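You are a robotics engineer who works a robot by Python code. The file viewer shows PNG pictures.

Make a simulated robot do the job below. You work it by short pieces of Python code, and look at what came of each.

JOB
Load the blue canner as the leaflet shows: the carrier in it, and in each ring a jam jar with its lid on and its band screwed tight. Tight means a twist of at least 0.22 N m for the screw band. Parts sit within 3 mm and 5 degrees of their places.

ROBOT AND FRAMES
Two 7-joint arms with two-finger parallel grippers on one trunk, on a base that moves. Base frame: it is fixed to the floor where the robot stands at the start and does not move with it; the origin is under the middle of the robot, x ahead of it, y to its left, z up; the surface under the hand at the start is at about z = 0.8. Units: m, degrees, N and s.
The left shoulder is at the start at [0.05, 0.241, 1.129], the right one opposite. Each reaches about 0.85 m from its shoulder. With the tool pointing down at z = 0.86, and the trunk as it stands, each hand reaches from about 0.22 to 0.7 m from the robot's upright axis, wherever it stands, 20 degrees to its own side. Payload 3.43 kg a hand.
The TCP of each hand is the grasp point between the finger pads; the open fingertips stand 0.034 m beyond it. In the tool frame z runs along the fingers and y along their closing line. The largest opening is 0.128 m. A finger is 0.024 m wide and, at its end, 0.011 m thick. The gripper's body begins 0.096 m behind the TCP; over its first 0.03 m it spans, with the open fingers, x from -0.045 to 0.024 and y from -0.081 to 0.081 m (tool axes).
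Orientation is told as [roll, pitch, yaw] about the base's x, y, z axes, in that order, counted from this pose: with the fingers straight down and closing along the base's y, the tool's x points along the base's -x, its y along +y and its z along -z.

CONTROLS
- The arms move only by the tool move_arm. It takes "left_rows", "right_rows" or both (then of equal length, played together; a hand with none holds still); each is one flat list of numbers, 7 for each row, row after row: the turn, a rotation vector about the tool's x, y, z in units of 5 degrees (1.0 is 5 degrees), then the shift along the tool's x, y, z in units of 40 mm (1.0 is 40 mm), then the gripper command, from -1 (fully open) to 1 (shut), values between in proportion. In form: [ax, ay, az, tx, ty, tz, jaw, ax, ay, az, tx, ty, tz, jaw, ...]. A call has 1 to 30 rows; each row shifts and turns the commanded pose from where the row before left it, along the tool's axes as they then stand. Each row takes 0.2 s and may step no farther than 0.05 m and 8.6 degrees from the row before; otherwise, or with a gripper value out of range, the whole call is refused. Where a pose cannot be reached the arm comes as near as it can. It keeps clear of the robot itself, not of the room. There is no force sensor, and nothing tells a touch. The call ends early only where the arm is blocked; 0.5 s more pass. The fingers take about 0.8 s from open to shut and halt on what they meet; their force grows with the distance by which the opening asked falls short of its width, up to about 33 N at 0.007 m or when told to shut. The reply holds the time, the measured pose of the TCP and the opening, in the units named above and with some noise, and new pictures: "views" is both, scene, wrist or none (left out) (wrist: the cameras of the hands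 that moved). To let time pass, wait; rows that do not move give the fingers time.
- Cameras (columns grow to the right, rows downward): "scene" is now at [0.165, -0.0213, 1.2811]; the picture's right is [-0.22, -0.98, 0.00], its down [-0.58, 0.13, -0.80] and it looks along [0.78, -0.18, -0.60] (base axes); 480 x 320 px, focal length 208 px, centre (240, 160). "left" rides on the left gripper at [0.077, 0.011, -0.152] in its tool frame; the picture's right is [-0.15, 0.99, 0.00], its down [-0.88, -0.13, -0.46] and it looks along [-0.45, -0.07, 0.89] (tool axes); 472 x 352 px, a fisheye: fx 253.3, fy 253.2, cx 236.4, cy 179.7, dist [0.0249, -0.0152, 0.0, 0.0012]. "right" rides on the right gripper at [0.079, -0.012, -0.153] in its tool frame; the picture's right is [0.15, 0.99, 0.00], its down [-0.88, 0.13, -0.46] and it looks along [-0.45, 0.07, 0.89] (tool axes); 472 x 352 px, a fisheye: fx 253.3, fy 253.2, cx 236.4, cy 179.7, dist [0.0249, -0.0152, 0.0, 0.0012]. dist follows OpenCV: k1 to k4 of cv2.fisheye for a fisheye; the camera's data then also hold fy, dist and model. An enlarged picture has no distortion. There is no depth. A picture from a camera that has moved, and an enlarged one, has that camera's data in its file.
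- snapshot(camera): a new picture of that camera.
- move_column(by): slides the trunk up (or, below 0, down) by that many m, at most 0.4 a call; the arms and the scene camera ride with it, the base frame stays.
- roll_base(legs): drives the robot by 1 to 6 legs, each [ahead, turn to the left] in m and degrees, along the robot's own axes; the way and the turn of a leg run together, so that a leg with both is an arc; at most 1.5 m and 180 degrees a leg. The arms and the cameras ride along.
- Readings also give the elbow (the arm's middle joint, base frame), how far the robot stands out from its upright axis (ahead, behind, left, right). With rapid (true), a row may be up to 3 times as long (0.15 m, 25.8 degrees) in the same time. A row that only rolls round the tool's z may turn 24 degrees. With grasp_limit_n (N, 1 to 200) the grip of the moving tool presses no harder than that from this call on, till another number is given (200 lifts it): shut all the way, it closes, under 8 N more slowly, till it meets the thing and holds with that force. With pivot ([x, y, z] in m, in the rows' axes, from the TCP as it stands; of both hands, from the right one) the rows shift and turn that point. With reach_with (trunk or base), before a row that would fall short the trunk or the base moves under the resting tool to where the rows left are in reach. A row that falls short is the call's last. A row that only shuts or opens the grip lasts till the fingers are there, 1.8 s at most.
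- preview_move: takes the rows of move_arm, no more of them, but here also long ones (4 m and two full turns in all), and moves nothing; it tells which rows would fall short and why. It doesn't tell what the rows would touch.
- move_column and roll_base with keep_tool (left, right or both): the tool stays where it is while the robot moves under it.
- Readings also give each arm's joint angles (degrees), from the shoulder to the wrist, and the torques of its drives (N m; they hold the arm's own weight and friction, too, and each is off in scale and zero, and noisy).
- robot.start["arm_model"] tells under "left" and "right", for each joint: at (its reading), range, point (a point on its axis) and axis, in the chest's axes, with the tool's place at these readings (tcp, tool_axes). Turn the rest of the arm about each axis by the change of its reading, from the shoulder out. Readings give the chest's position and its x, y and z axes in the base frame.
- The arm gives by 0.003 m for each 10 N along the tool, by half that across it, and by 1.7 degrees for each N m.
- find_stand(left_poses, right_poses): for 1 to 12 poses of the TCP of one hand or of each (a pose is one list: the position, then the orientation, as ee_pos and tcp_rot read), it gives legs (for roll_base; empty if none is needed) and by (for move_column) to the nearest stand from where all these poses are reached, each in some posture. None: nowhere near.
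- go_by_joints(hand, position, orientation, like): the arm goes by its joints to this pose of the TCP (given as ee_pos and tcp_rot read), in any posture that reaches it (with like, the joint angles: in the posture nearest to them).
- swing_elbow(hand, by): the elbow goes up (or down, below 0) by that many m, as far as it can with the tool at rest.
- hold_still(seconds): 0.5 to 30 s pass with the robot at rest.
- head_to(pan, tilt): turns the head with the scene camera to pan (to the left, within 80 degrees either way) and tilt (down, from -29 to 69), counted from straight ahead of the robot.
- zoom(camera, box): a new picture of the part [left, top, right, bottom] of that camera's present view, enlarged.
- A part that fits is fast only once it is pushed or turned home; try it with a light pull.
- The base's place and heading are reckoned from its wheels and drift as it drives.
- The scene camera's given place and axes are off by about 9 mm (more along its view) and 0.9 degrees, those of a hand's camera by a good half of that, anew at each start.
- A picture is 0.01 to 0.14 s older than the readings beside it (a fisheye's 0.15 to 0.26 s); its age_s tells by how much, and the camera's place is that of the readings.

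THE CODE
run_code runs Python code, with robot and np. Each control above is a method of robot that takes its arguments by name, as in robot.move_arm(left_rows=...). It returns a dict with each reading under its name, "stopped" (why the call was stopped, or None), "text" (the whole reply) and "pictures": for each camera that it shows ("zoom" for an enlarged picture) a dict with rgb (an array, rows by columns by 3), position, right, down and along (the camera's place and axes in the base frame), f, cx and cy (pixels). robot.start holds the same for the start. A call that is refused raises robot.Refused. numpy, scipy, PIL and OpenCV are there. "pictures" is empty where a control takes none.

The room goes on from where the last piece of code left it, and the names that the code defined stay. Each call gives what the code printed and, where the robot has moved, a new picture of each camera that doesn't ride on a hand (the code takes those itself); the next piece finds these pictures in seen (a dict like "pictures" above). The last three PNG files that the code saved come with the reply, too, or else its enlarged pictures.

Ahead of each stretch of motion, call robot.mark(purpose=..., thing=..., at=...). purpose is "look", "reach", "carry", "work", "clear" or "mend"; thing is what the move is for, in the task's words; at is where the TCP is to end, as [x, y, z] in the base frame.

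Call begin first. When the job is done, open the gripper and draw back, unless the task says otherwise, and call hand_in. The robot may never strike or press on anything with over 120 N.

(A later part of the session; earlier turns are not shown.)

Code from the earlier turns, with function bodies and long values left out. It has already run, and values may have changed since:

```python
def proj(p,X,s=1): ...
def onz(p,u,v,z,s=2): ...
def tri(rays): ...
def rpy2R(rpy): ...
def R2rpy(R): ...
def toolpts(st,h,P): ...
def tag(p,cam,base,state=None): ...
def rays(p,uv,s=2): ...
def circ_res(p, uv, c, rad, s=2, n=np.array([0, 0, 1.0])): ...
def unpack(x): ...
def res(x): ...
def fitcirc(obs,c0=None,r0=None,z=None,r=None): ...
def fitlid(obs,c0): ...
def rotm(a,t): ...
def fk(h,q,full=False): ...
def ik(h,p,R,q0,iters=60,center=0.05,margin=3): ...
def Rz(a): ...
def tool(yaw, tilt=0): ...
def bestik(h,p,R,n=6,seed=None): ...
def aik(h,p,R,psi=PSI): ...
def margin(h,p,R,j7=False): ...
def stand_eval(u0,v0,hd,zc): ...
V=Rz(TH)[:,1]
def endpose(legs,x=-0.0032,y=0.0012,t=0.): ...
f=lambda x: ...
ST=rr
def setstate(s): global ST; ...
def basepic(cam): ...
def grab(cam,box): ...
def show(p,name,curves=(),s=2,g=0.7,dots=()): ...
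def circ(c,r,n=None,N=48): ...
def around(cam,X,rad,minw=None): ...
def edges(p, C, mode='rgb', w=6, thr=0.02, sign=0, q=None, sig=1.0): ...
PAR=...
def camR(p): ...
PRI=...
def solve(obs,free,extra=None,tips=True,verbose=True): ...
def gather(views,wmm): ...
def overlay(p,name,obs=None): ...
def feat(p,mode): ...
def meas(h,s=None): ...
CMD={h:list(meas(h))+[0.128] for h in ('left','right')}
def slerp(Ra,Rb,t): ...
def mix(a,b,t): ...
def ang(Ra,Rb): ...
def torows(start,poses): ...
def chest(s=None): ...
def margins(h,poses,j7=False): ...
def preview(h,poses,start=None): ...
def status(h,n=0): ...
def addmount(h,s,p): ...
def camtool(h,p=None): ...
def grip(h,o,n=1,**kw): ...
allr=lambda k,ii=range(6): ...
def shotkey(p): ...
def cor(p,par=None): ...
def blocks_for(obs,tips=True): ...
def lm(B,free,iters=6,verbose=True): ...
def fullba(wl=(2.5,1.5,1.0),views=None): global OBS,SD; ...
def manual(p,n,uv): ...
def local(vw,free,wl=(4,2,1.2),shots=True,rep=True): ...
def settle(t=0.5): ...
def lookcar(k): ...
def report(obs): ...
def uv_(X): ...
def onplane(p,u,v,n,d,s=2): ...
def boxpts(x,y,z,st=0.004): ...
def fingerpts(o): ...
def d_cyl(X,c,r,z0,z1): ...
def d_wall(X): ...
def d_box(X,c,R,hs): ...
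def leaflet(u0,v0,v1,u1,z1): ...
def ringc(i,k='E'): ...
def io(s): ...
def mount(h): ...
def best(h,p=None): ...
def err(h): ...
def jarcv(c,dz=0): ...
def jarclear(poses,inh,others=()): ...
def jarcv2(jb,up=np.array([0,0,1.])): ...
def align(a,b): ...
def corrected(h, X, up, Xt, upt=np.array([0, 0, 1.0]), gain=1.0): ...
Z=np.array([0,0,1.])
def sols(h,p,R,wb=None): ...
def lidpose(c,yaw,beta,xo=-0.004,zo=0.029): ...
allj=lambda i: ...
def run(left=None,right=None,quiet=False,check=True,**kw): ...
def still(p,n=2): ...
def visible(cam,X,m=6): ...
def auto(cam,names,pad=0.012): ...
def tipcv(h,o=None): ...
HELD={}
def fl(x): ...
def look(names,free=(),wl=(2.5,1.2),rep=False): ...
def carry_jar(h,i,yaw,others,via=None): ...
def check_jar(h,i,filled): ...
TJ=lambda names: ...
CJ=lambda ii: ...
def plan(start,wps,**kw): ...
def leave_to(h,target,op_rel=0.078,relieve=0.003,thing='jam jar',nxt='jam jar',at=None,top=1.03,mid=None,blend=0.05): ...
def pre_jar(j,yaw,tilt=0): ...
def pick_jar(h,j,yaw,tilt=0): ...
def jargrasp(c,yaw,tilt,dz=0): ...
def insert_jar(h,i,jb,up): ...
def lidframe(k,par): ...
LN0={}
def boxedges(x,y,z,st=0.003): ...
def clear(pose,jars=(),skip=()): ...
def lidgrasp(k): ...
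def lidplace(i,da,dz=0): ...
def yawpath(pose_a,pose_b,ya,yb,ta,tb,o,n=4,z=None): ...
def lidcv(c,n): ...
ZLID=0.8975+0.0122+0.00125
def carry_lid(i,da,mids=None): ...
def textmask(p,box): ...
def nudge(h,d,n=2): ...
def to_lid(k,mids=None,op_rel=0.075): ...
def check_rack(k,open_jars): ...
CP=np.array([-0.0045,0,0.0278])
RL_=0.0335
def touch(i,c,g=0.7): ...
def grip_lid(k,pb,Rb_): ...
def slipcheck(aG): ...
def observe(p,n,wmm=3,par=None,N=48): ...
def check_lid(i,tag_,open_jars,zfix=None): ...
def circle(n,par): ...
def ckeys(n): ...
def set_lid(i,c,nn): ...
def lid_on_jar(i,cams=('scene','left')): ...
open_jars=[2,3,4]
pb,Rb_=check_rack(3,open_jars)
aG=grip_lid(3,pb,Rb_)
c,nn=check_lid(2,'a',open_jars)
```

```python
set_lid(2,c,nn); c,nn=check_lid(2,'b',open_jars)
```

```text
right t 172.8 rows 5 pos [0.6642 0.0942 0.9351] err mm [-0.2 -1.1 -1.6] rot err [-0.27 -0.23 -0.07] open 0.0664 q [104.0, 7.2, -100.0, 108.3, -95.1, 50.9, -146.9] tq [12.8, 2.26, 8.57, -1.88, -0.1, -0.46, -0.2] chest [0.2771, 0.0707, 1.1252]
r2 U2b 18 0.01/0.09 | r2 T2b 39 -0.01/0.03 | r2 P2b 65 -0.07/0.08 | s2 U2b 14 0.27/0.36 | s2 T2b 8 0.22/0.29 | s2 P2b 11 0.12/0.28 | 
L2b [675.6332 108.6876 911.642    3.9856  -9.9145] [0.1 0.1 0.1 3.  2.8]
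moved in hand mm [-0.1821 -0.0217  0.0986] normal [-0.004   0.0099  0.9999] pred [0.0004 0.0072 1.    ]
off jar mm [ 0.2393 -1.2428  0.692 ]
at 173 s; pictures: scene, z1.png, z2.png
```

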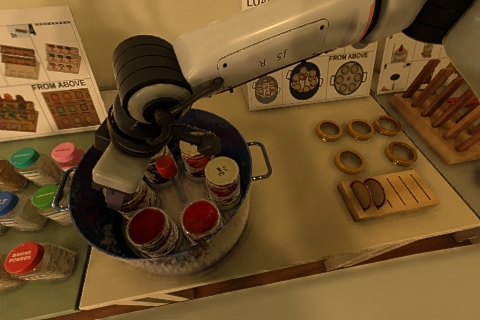

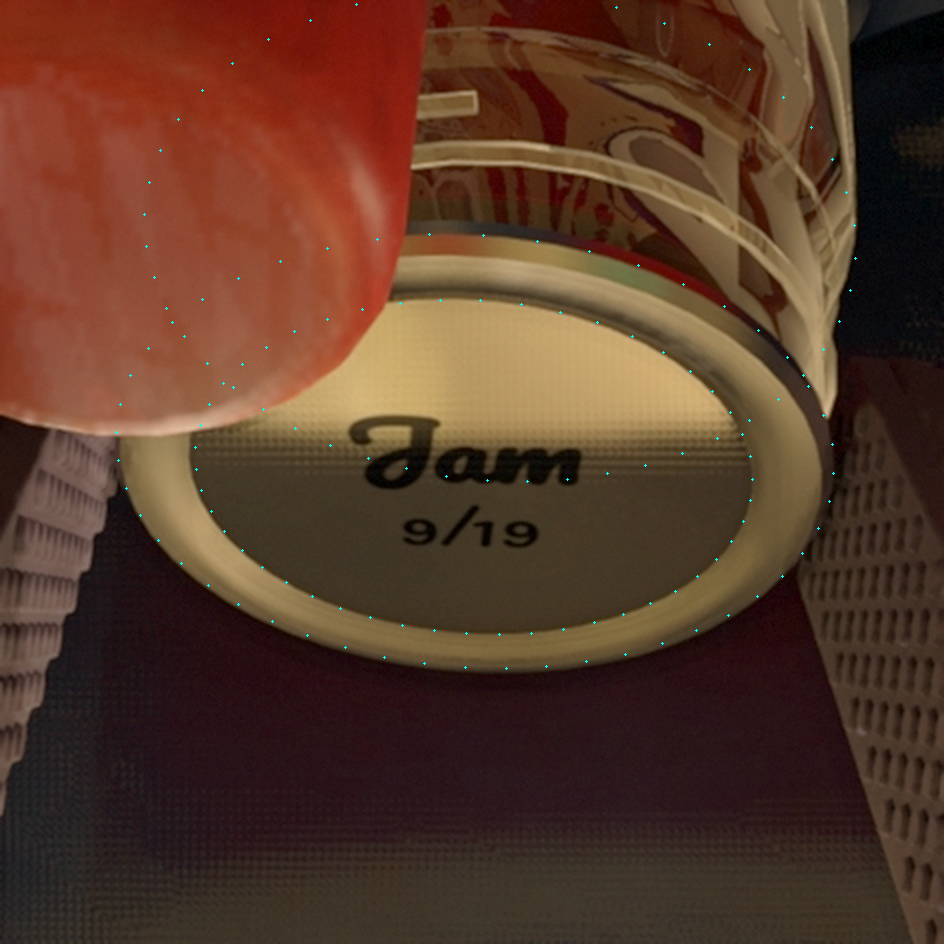

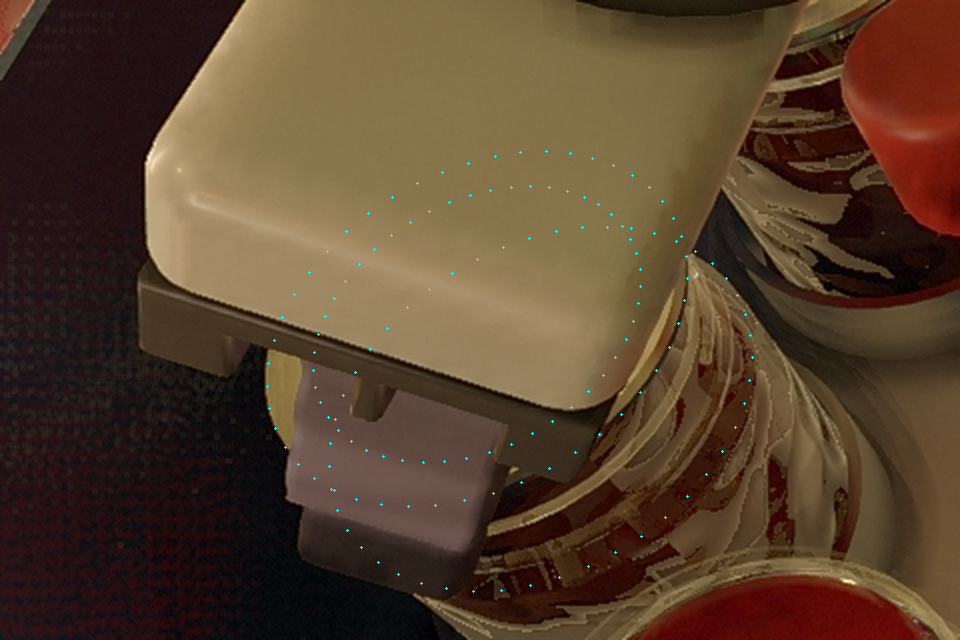

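```python
nudge('right',[-0.0002,0.0009,-0.0004],2); c,nn=check_lid(2,'c',open_jars)
```

```text
right t 173.6 rows 3 pos [0.6642 0.0947 0.9347] err mm [ 0.  -1.5 -1.6] rot err [-0.27 -0.23 -0.07] open 0.0664 q [104.0, 7.1, -100.0, 108.3, -95.1, 51.0, -146.8] tq [12.2, 2.31, 8.72, -1.35, -0.06, -0.54, -0.21] chest [0.2771, 0.0706, 1.1252]
r2 U2c 18 -0.03/0.07 | r2 T2c 40 0.01/0.05 | r2 P2c 67 0.00/0.05 | s2 U2c 9 0.03/0.28 | s2 T2c 6 0.05/0.15 | s2 P2c 10 -0.07/0.37 | 
L2c [675.1473 109.586  911.7872   0.207   -9.2515] [0.1 0.1 0.1 2.9 2.7]
moved in hand mm [-0.3095 -0.4819  0.4058] normal [-0.0002  0.0093  1.    ] pred [-0.0008  0.0068  1.    ]
off jar mm [-0.2466 -0.3444  0.8372]
at 174 s; pictures: scene, z1.png, z2.png
```

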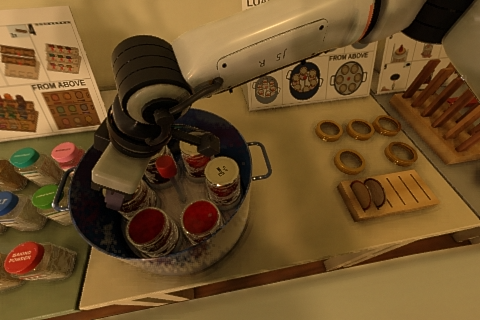

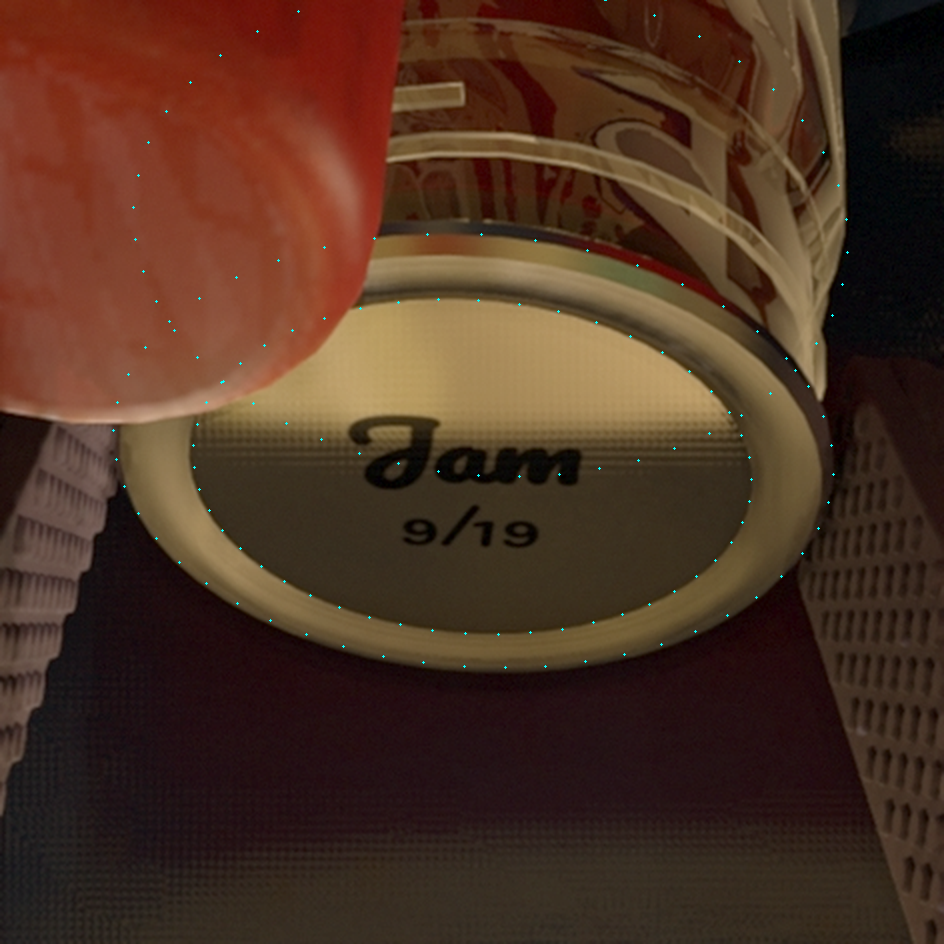

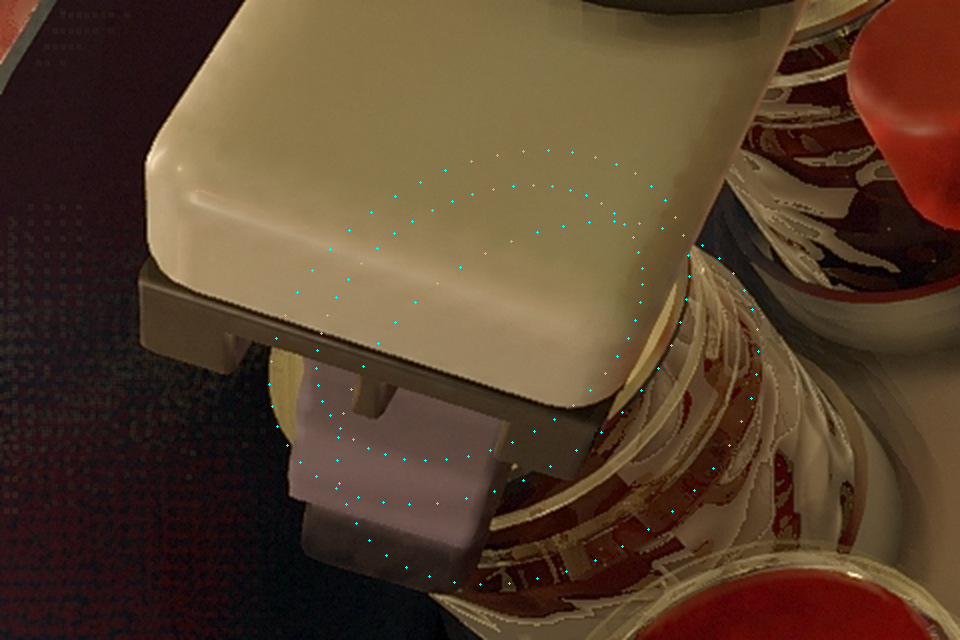

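```python
open_jars=[3,4]
to_lid(4); pb,Rb_=check_rack(4,open_jars); lid_on_jar(2)
```

```text
29 [22, 23, 99, 99, 36, 26, 26, 36, 99, 33, 13, 2, 16, 17, 29, 99, 99, 99, 99, 99, 99, 99, 99, 99, 99, 99, 99, 31, 26]
Traceback (most recent call last):
  File "code99", line 2, in <module>
    to_lid(4); pb,Rb_=check_rack(4,open_jars); lid_on_jar(2)
    ~~~~~~^^^
  File "code84", line 7, in to_lid
    cl=[min(list(clear(x,skip=('rack','table')).values())+[99]) for x in p]; print(len(p),cl); assert min(cl)>5
                                                                                                      ^^^^^^^^^
AssertionError
at 174 s; pictures: scene
```

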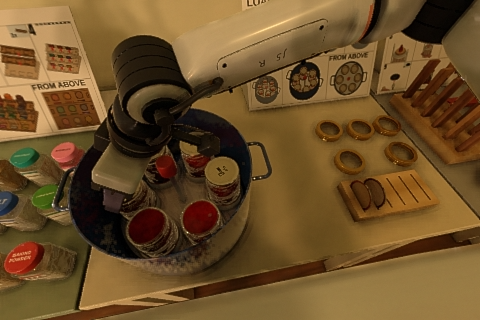

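```python
def to_lid2(k,op_rel=0.075):
    h='right'; c0,R0_=CMD[h][:2]; g,Rg=lidgrasp(k)
    p=plan(CMD[h],[(np.r_[c0[:2],1.06],R0_,op_rel,0.04),(np.r_[g[:2],1.02],Rg,0.086,0.08),(g+0.04*Z,Rg,0.086,0.02),(g+0.004*Z+0.001*V,Rg,0.086,0,0.55)],vend=0.15)
    cl=[min(list(clear(x,skip=('rack','table')).values())+[99]) for x in p]; print(len(p),cl); assert min(cl)>10
    robot.mark(purpose='reach',thing='lid',at=fl(g))
    run(right=still(p))
to_lid2(4); pb,Rb_=check_rack(4,open_jars); lid_on_jar(2)
```

```text
30 [22, 23, 99, 99, 99, 99, 39, 99, 99, 99, 33, 26, 29, 99, 99, 99, 99, 99, 99, 99, 99, 99, 99, 99, 99, 99, 99, 99, 31, 26]
right t 181.5 rows 32 pos [ 0.4385 -0.3733  0.8592] err mm [-1.5  1.  -1.6] rot err [-0.18 -0.2  -0.43] open 0.0864 q [85.3, 96.5, -113.2, 95.9, -29.7, 76.4, -114.8] tq [5.18, 1.83, 7.63, 0.58, 0.65, 0.55, -0.13] chest [0.2774, 0.0716, 1.1268]
lid centre in hand [-0.0076  0.0003  0.0292]
s2 U2z 25 0.12/0.15 | s2 T2z 37 -0.09/0.10 | s2 P2z 62 0.02/0.07 | l2 U2z 16 0.05/0.23 | l2 T2z 17 -0.19/0.35 | l2 P2z 43 0.01/0.30 | 
L2z [675.2516 108.9938 910.128   11.2651   4.4694] [0.1 0.1 0.1 4.7 5.7]
lid 2 off jar mm [-0.1423 -0.9366 -0.822 ] [-0.0113 -0.0045  0.9999]
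at 182 s; pictures: scene, z2.png, z3.png, z1.png
```

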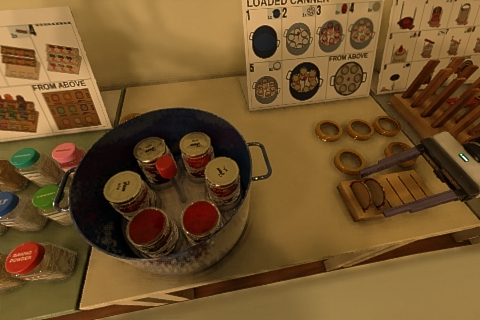

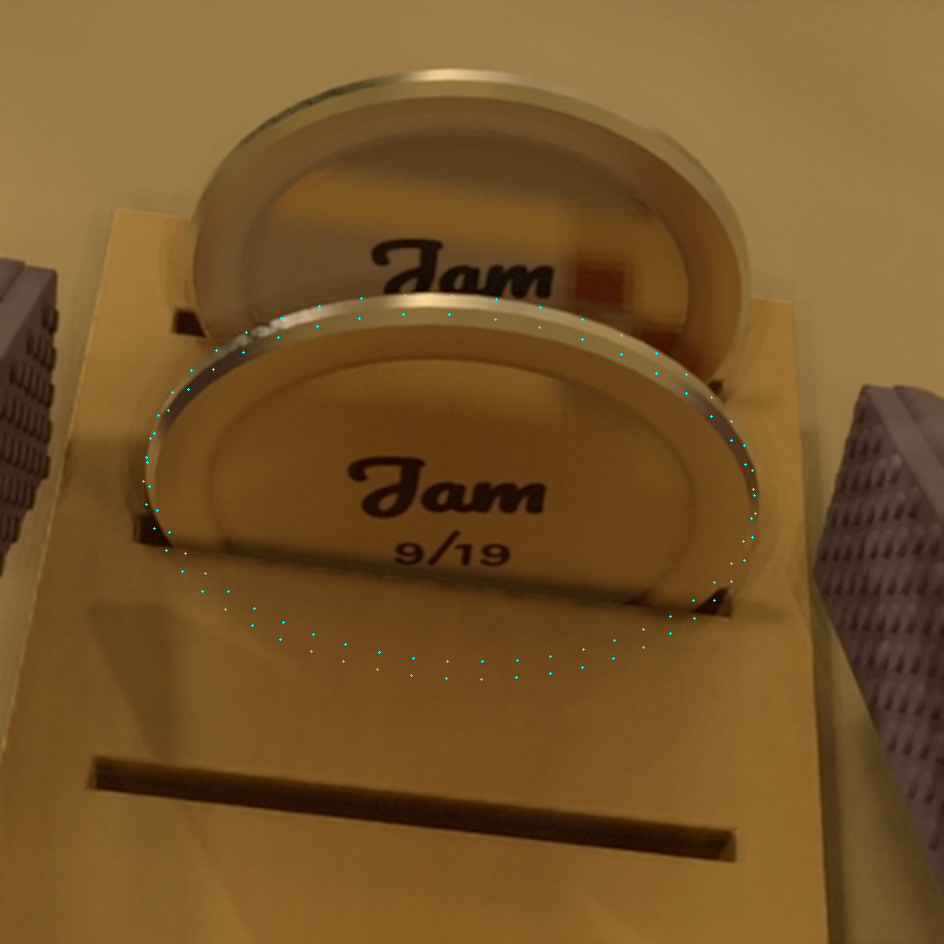

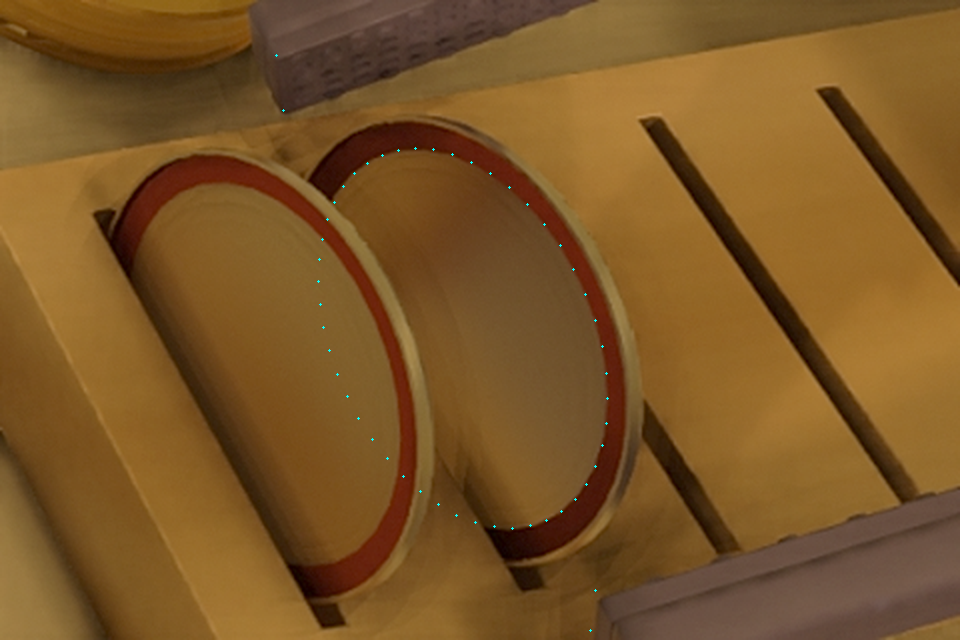

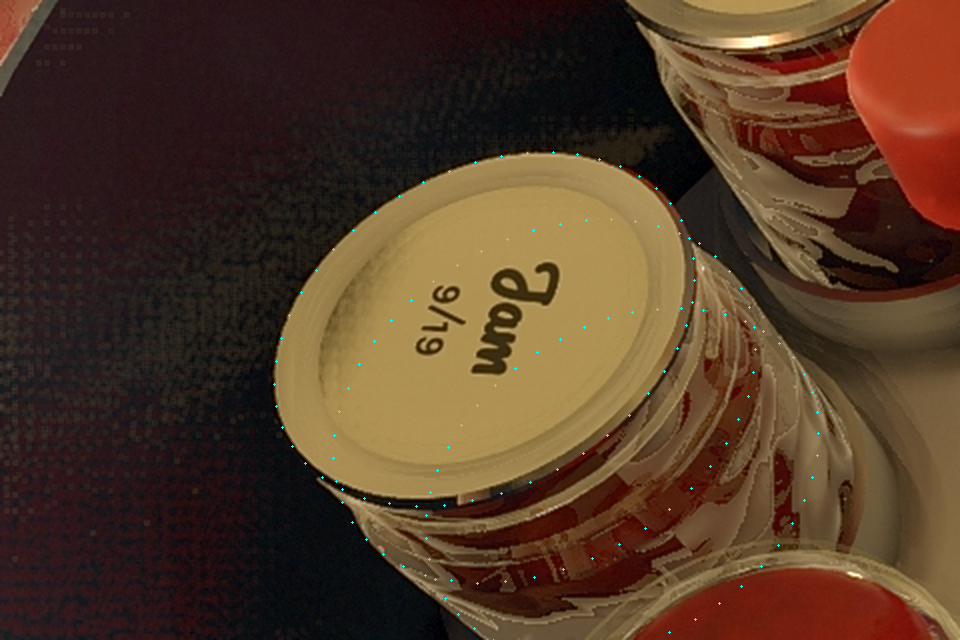

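```python
aG=grip_lid(4,pb,Rb_); carry_lid(3,17); slipcheck(aG); c,nn=check_lid(3,'a',open_jars)
```

```text
right t 183.2 rows 2 pos [ 0.4381 -0.3757  0.8576] err mm [-2.  -1.   0.2] rot err [-0.29 -0.22 -0.22] open 0.0665 q [85.0, 96.2, -113.5, 95.4, -29.5, 76.3, -115.5] tq [5.04, 1.43, 7.21, 0.51, 0.73, 0.51, -0.2] chest [0.2774, 0.0716, 1.1268]
opening 0.0663
text shift px (0.05760970001961141, -3.254178096520036) 0.9364581325319078
in hand [-0.0053  0.0007  0.0289]
25 [32, 271, 267, 258, 234, 210, 183, 156, 130, 105, 82, 62, 34, 27, 19, 23, 33, 49, 58, 59, 56, 29, 22, 22, 22]
right t 189.2 rows 27 pos [0.5975 0.0796 0.9387] err mm [-1.2 -0.5 -3.2] rot err [ 0.25 -0.18 -0.07] open 0.0663 q [101.7, -3.4, -100.7, 80.2, -45.9, 80.4, 88.6] tq [12.94, 3.06, 6.37, -0.41, 0.25, 0.91, -0.09] chest [0.2775, 0.0718, 1.1269]
slip px [-0.06  0.28] 0.93
r2 U3a 27 -0.04/0.09 | r2 T3a 37 -0.01/0.08 | r2 P3a 71 -0.03/0.14 | s2 U3a 20 -0.32/0.32 | s2 T3a 11 -0.22/0.22 | s2 P3a 42 -0.31/0.31 | 
L3a [581.5722  89.6823 916.5164   0.7958  -2.4722] [0.1 0.1 0.1 2.3 3. ]
moved in hand mm [-0.54    0.4896 -1.4023] normal [-0.0008  0.0025  1.    ] pred [-0.0018 -0.0013  1.    ]
off jar mm [-1.9158 -0.0353  5.5664]
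at 189 s; pictures: scene, z1.png, z2.png
```

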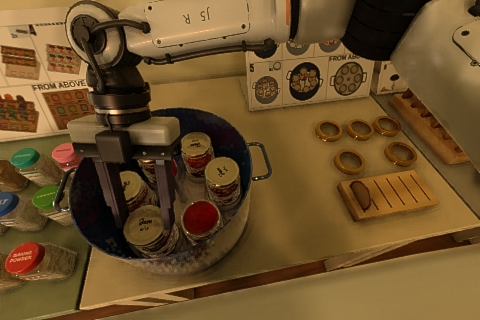

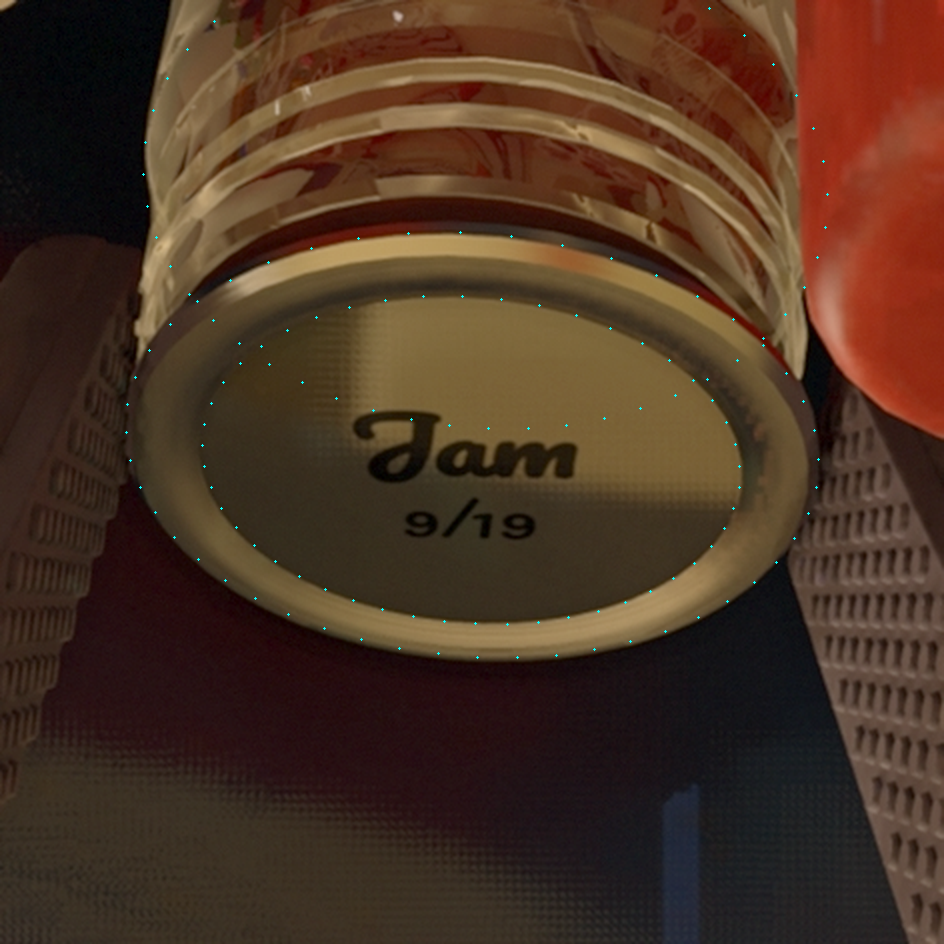

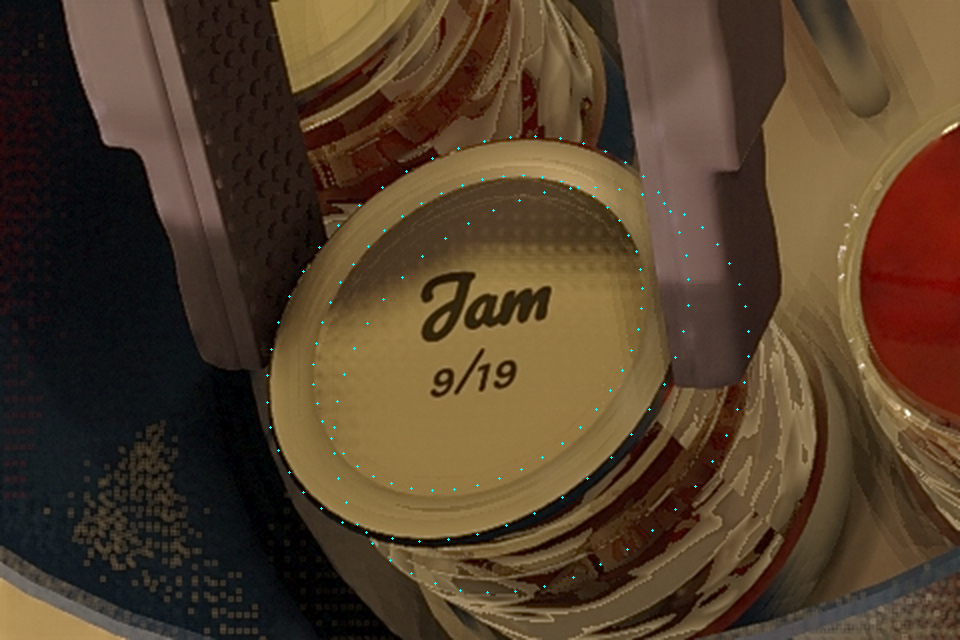

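```python
set_lid(3,c,nn); c,nn=check_lid(3,'b',open_jars)
```

```text
right t 190.3 rows 5 pos [0.6003 0.0779 0.9343] err mm [ 0.1 -1.8 -2.4] rot err [-0.08 -0.08 -0.02] open 0.0663 q [101.1, -4.0, -101.0, 78.9, -46.1, 81.0, 87.8] tq [13.92, 1.6, 7.39, -1.55, 0.31, 0.17, -0.18] chest [0.2774, 0.0715, 1.1268]
r2 U3b 27 -0.06/0.11 | r2 T3b 38 -0.00/0.05 | r2 P3b 67 0.04/0.10 | s2 U3b 17 -0.29/0.29 | s2 T3b 26 -0.24/0.26 | s2 P3b 42 -0.15/0.27 | 
L3b [584.9849  87.9616 912.0007  -9.4941  -2.1149] [0.1 0.1 0.1 2.3 2.9]
moved in hand mm [0.1712 0.0759 0.0932] normal [0.0095 0.0021 1.    ] pred [0.0023 0.0062 1.    ]
off jar mm [ 1.497  -1.7561  1.0507]
at 190 s; pictures: scene, z1.png, z2.png
```

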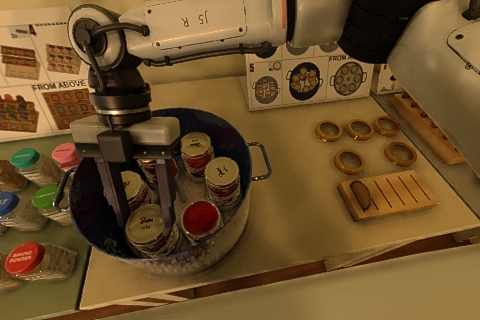

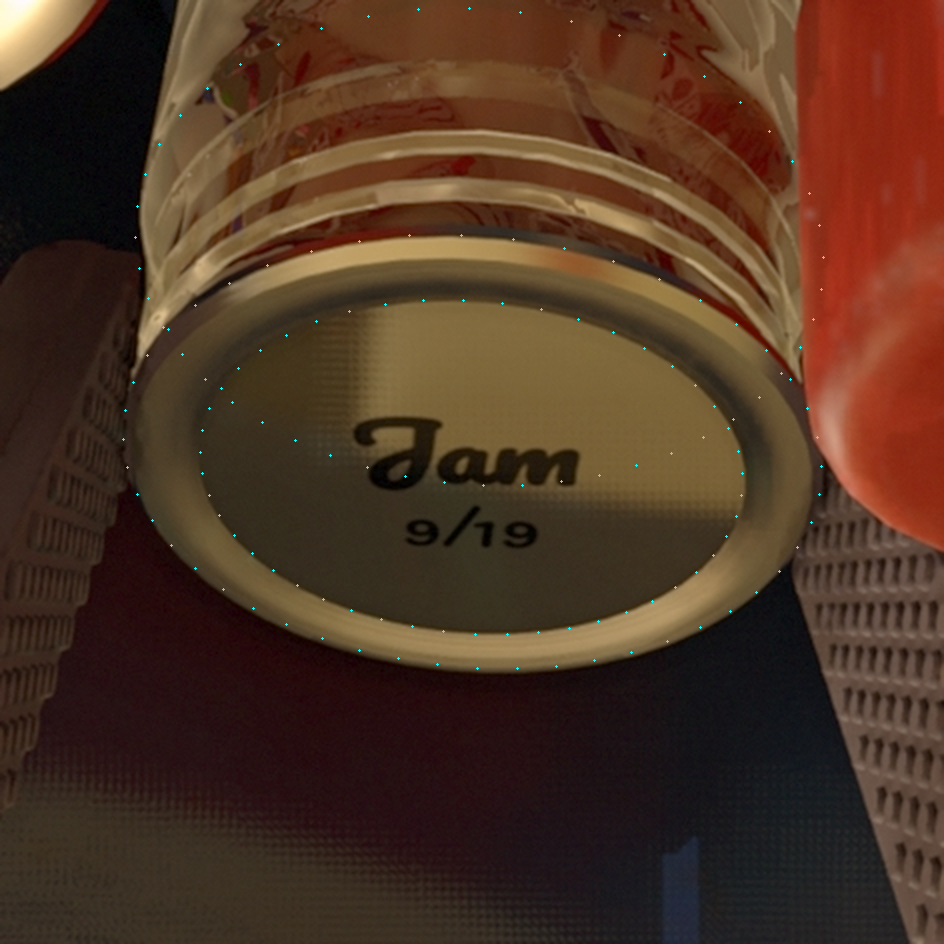

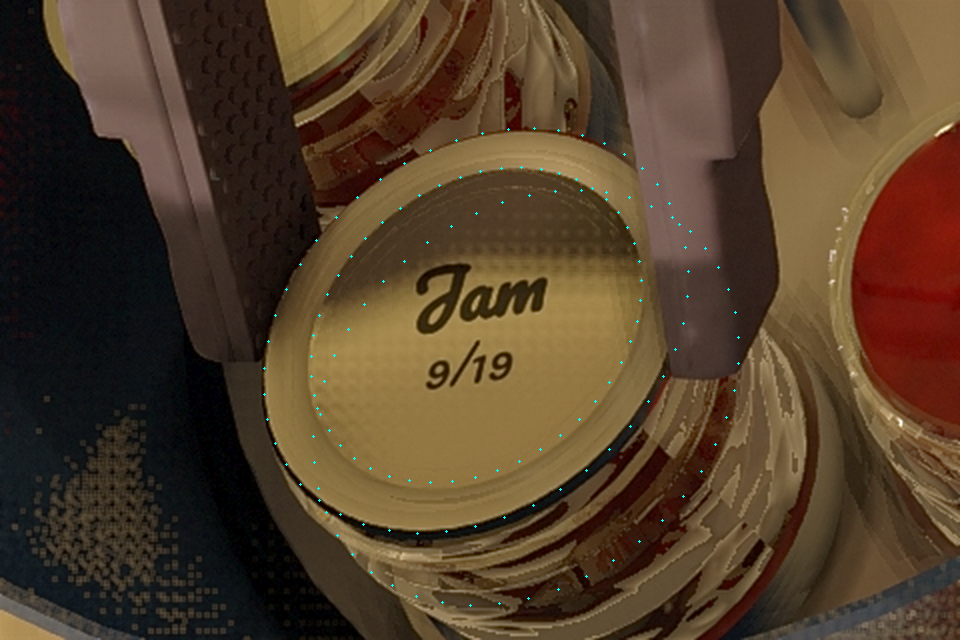

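```python
nudge('right',[-0.0009,0.0011,-0.0004],2); c,nn=check_lid(3,'c',open_jars)
```

```text
right t 191.0 rows 3 pos [0.5993 0.0801 0.9346] err mm [ 0.  -0.7 -1.7] rot err [-0.2  -0.12 -0.07] open 0.0663 q [101.3, -4.0, -101.0, 79.4, -46.2, 80.7, 88.3] tq [13.76, 1.37, 7.92, -2.35, 0.48, 0.16, -0.19] chest [0.2774, 0.0716, 1.1268]
r2 U3c 23 -0.03/0.13 | r2 T3c 39 0.02/0.07 | r2 P3c 68 0.03/0.12 | s2 U3c 23 -0.22/0.23 | s2 T3c 28 -0.27/0.27 | s2 P3c 42 -0.22/0.29 | 
L3c [583.4359  88.8307 911.8487 -10.7831  -0.822 ] [0.1 0.1 0.1 2.3 3. ]
moved in hand mm [-0.4353  0.2701 -0.3812] normal [0.0108 0.0008 0.9999] pred [-0.0006  0.0072  1.    ]
off jar mm [-0.0521 -0.8869  0.8987]
at 191 s; pictures: scene, z1.png, z2.png
```

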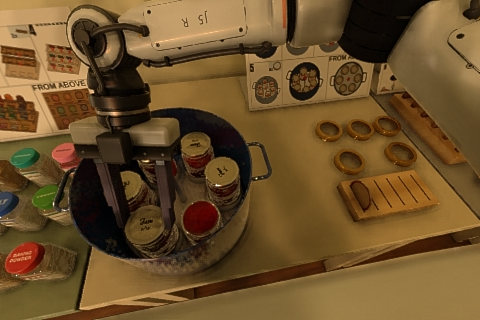

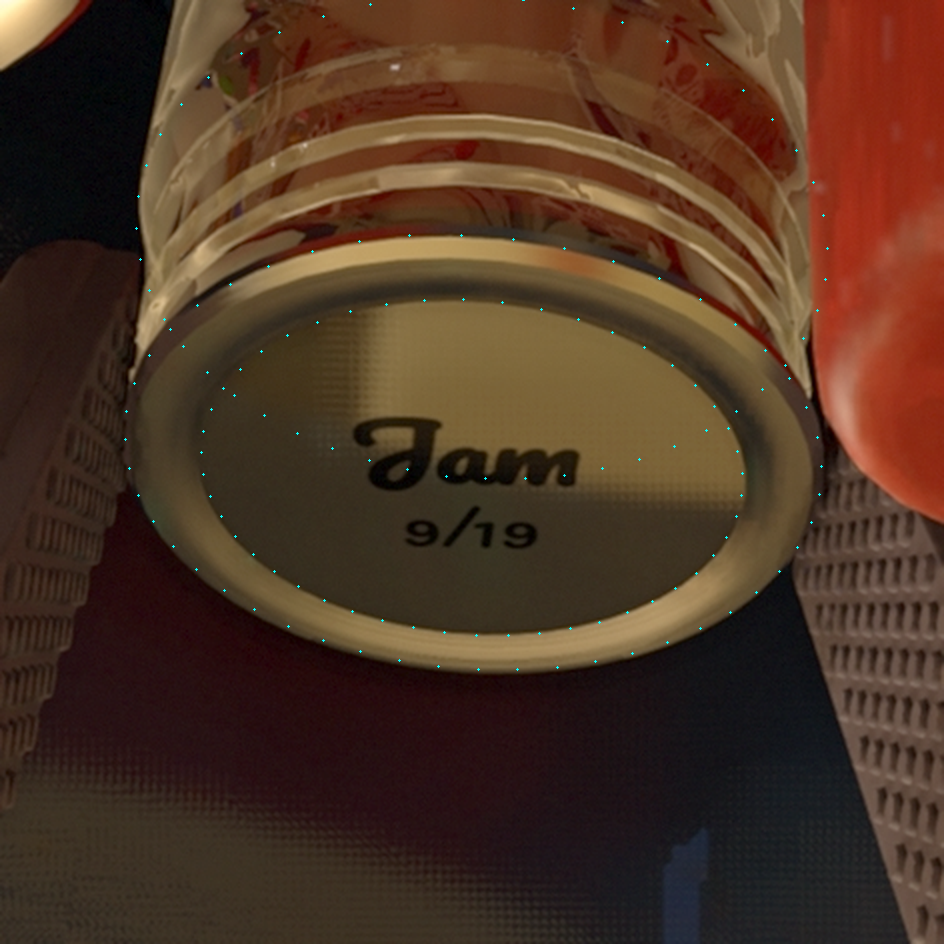

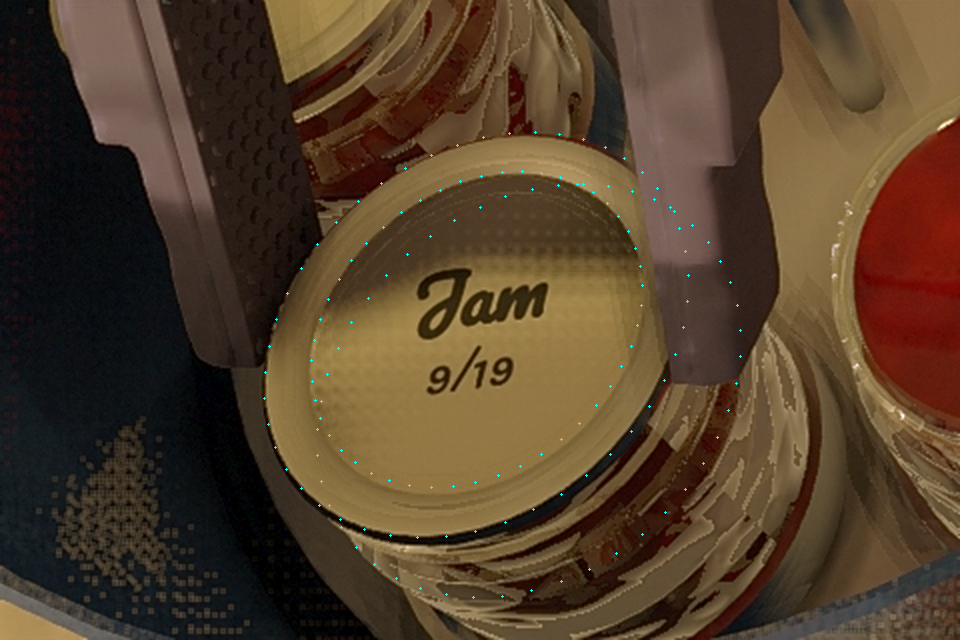

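```python
def release(h,thing,d=(0,0,0),op=0.075):
    c0,R0_,o=CMD[h]; c1=c0+np.array(d)
    robot.mark(purpose='clear',thing=thing,at=fl(np.r_[c0[:2],1.05]))
    run(**{h:([(c1,R0_,o)] if np.any(d) else [])+[(c1,R0_,op)]+([(c1,R0_,op)]*3 if np.any(d) else [])},quiet=True)
release('right','lid',(0,0.0004,-0.0005)); settle(0.5); print(ST['right_opening'])
open_jars=[4]
to_lid2(5); pb,Rb_=check_rack(5,open_jars); lid_on_jar(3)
```

```text
0.0752
25 [25, 25, 99, 99, 99, 99, 99, 99, 37, 38, 99, 99, 99, 99, 99, 99, 99, 99, 99, 99, 99, 99, 99, 99, 99]
right t 198.7 rows 27 pos [ 0.4506 -0.3422  0.859 ] err mm [ 0.5  1.8 -1.7] rot err [-0.02 -0.05  0.01] open 0.0863 q [80.7, 95.8, -109.6, 101.7, -29.8, 70.7, -112.5] tq [5.24, 3.34, 7.53, 1.49, 0.62, 0.41, -0.09] chest [0.2774, 0.0715, 1.1271]
lid centre in hand [-0.0087 -0.0009  0.0281]
s2 U3z 32 -0.35/0.37 | s2 T3z 40 -0.45/0.45 | s2 P3z 57 0.12/0.21 | l2 U3z 31 -0.14/0.37 | l2 T3z 33 -0.25/0.25 | l2 P3z 69 0.06/0.24 | 
L3z [583.3868  89.9419 910.4909 -21.1577  -7.4111] [0.1 0.1 0.1 5.2 5.5]
lid 3 off jar mm [-0.1011  0.2242 -0.4591] [0.0212 0.0074 0.9997]
at 199 s; pictures: scene, z2.png, z3.png, z1.png
```

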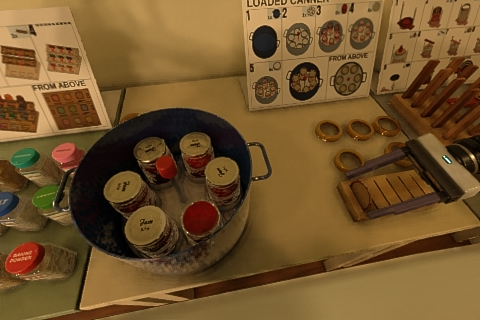

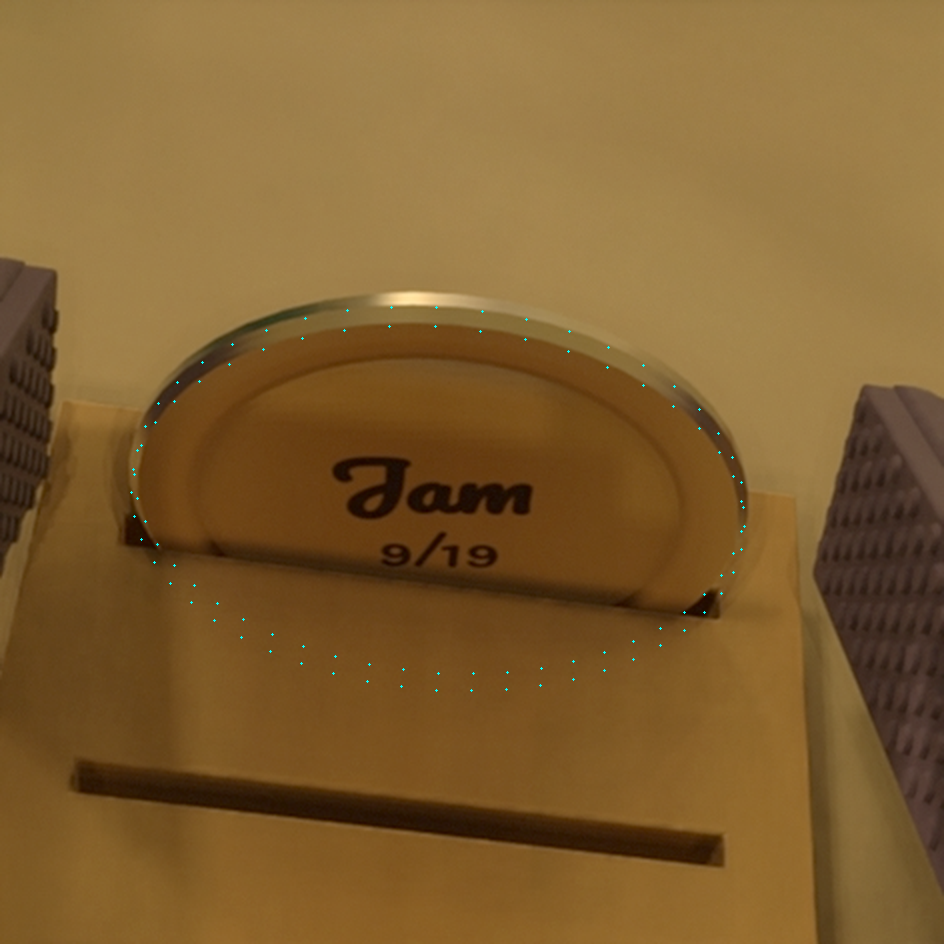

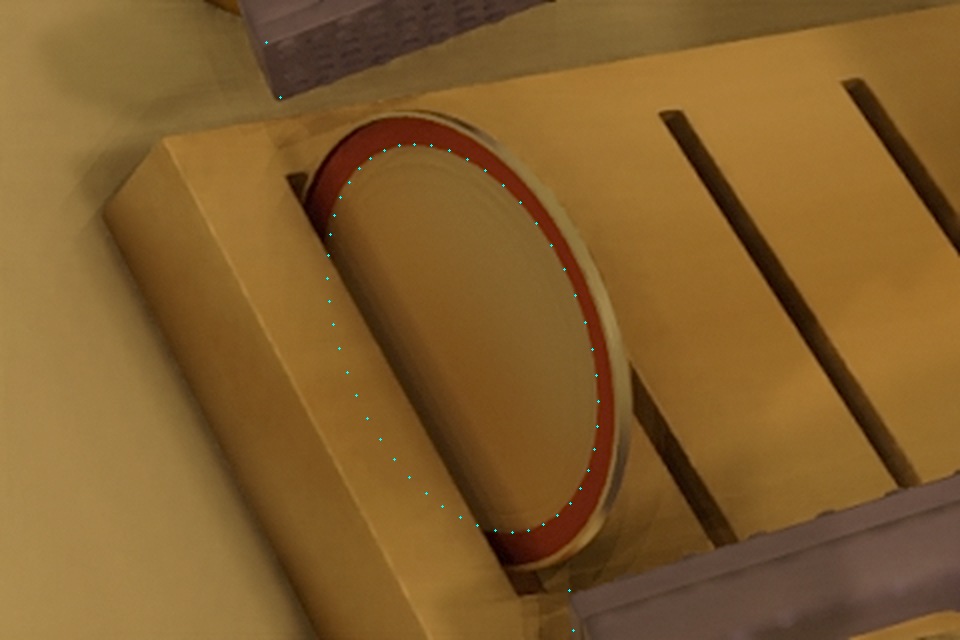

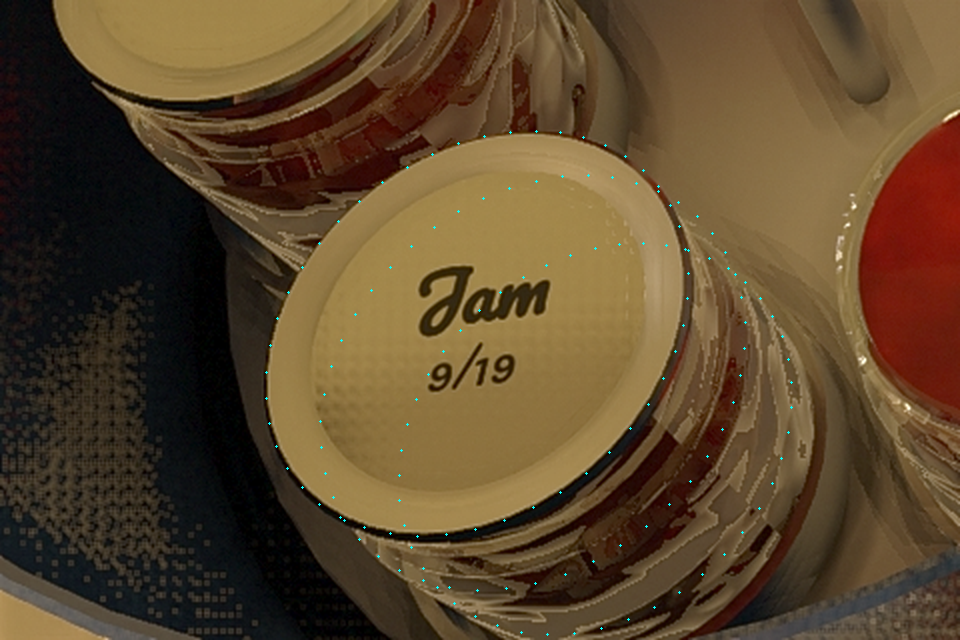

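```python
pb=PAR['L5'][:3]-Rb_@np.array([-0.0078,-0.001,0.0289])
aG=grip_lid(5,pb,Rb_); HELD['right']=(np.array([-0.0044,-0.0005,0.0290]),HELD['right'][1]); carry_lid(4,-17); slipcheck(aG); c,nn=check_lid(4,'a',open_jars)
```

```text
right t 200.3 rows 2 pos [ 0.4495 -0.3441  0.8565] err mm [ 0.6  0.2 -0.8] rot err [-0.02 -0.05 -0.09] open 0.0666 q [80.3, 95.6, -109.9, 101.2, -29.5, 70.6, -113.3] tq [4.55, 3.54, 7.11, 0.86, 0.68, 0.46, -0.16] chest [0.2774, 0.0716, 1.1271]
opening 0.0663
text shift px (0.7526610883195417, -5.065319478784488) 0.9332564758592182
in hand [-0.0041  0.0002  0.028 ]
23 [240, 239, 235, 227, 207, 186, 164, 141, 120, 100, 81, 66, 54, 38, 31, 31, 37, 53, 53, 27, 19, 19, 19]
right t 205.9 rows 25 pos [0.5686 0.0029 0.9396] err mm [-3.5 -0.4 -3.2] rot err [ 0.07 -0.26  0.13] open 0.0663 q [101.3, 2.1, -99.7, 86.6, -50.4, 93.2, 67.4] tq [13.73, 0.7, 7.58, -1.76, 0.38, 0.37, -0.14] chest [0.2761, 0.0708, 1.1275]
slip px [-0.02  0.09] 0.93
r2 U4a 22 0.07/0.09 | r2 T4a 41 0.01/0.05 | r2 P4a 67 0.07/0.12 | s2 U4a 22 -0.01/0.08 | s2 T4a 32 -0.00/0.29 | s2 P4a 45 0.14/0.15 | 
L4a [551.2946   4.2135 918.1119  15.2992  -0.6701] [0.1 0.1 0.1 2.1 3.2]
moved in hand mm [-0.0538  0.2368 -0.7949] normal [-0.0153  0.0007  0.9999] pred [-0.0029  0.0005  1.    ]
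off jar mm [-2.6076 -1.1051  7.1619]
at 206 s; pictures: scene, z1.png, z2.png
```

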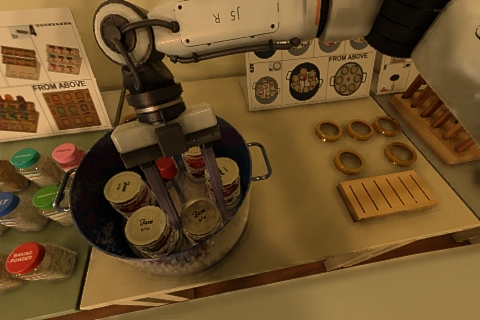

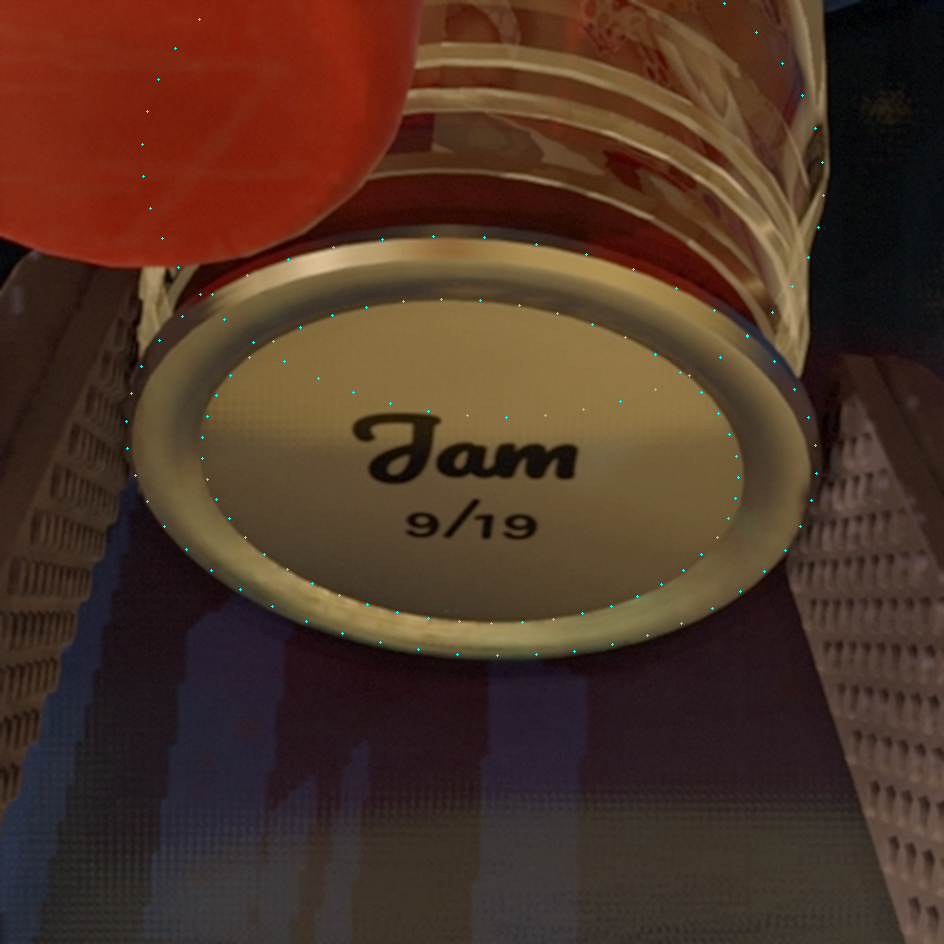

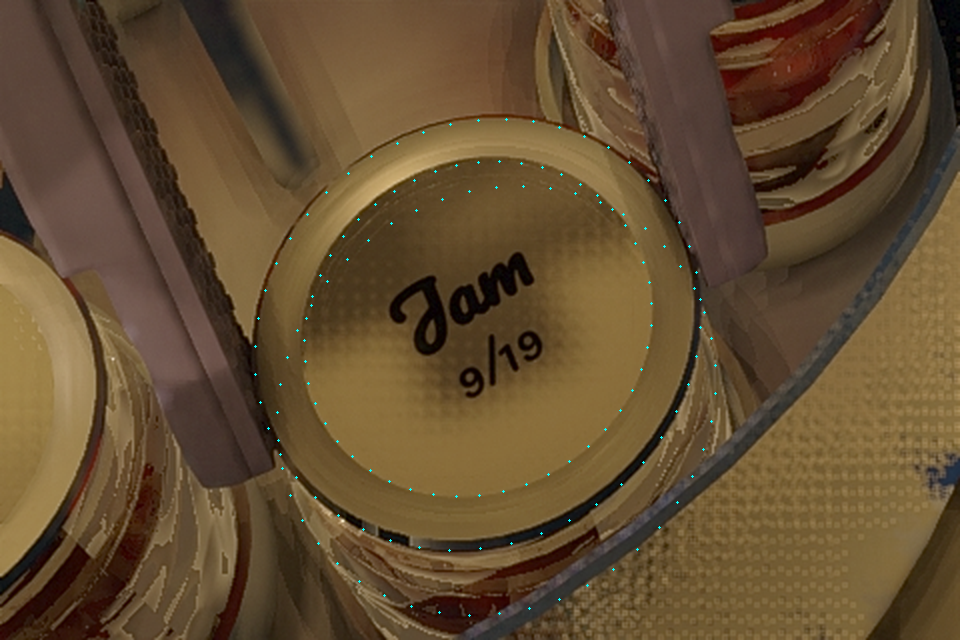

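```python
def set_lid(i,c,nn,g=0.75):
    h='right'; pb,Rb_=best(h); HELD[h]=(Rb_.T@(c-pb),Rb_.T@nn); tg=np.r_[PAR['j%d'%i][:2],ZLID]; e=pb-CMD[h][0]; print('e',e*1000)
    pt,Rt=corrected(h,c,nn,tg+0.004*Z,gain=0.6); pt=pt+np.array([g,g,0.4])*(e-np.array([-0.0002,-0.0003,-0.0004]))
    run(right=still([(pt,Rt,0),(pt-0.002*Z,Rt,0),(pt-0.003*Z,Rt,0)]))
set_lid(4,c,nn); c,nn=check_lid(4,'b',open_jars)
```

```text
e [-2.6205 -1.3389 -0.9901]
right t 207.0 rows 5 pos [0.5734 0.003  0.9346] err mm [ 0.3 -0.6 -1.7] rot err [-0.13  0.13  0.08] open 0.0663 q [100.4, 1.1, -100.3, 84.7, -50.6, 93.7, 66.5] tq [13.8, 1.73, 8.0, -1.65, 0.3, 0.15, -0.15] chest [0.2761, 0.0707, 1.1275]
r2 U4b 23 0.01/0.06 | r2 T4b 39 0.01/0.04 | r2 P4b 69 0.06/0.12 | s2 U4b 20 0.06/0.24 | s2 T4b 21 -0.15/0.22 | s2 P4b 36 0.04/0.11 | 
L4b [554.8236   4.5227 911.8798   3.6815   2.276 ] [0.1 0.1 0.1 2.2 3.3]
moved in hand mm [ 0.0815 -0.2201  0.2013] normal [-0.0037 -0.0023  1.    ] pred [-0.002  0.003  1.   ]
off jar mm [ 0.9213 -0.7959  0.9298]
at 207 s; pictures: scene, z1.png, z2.png
```

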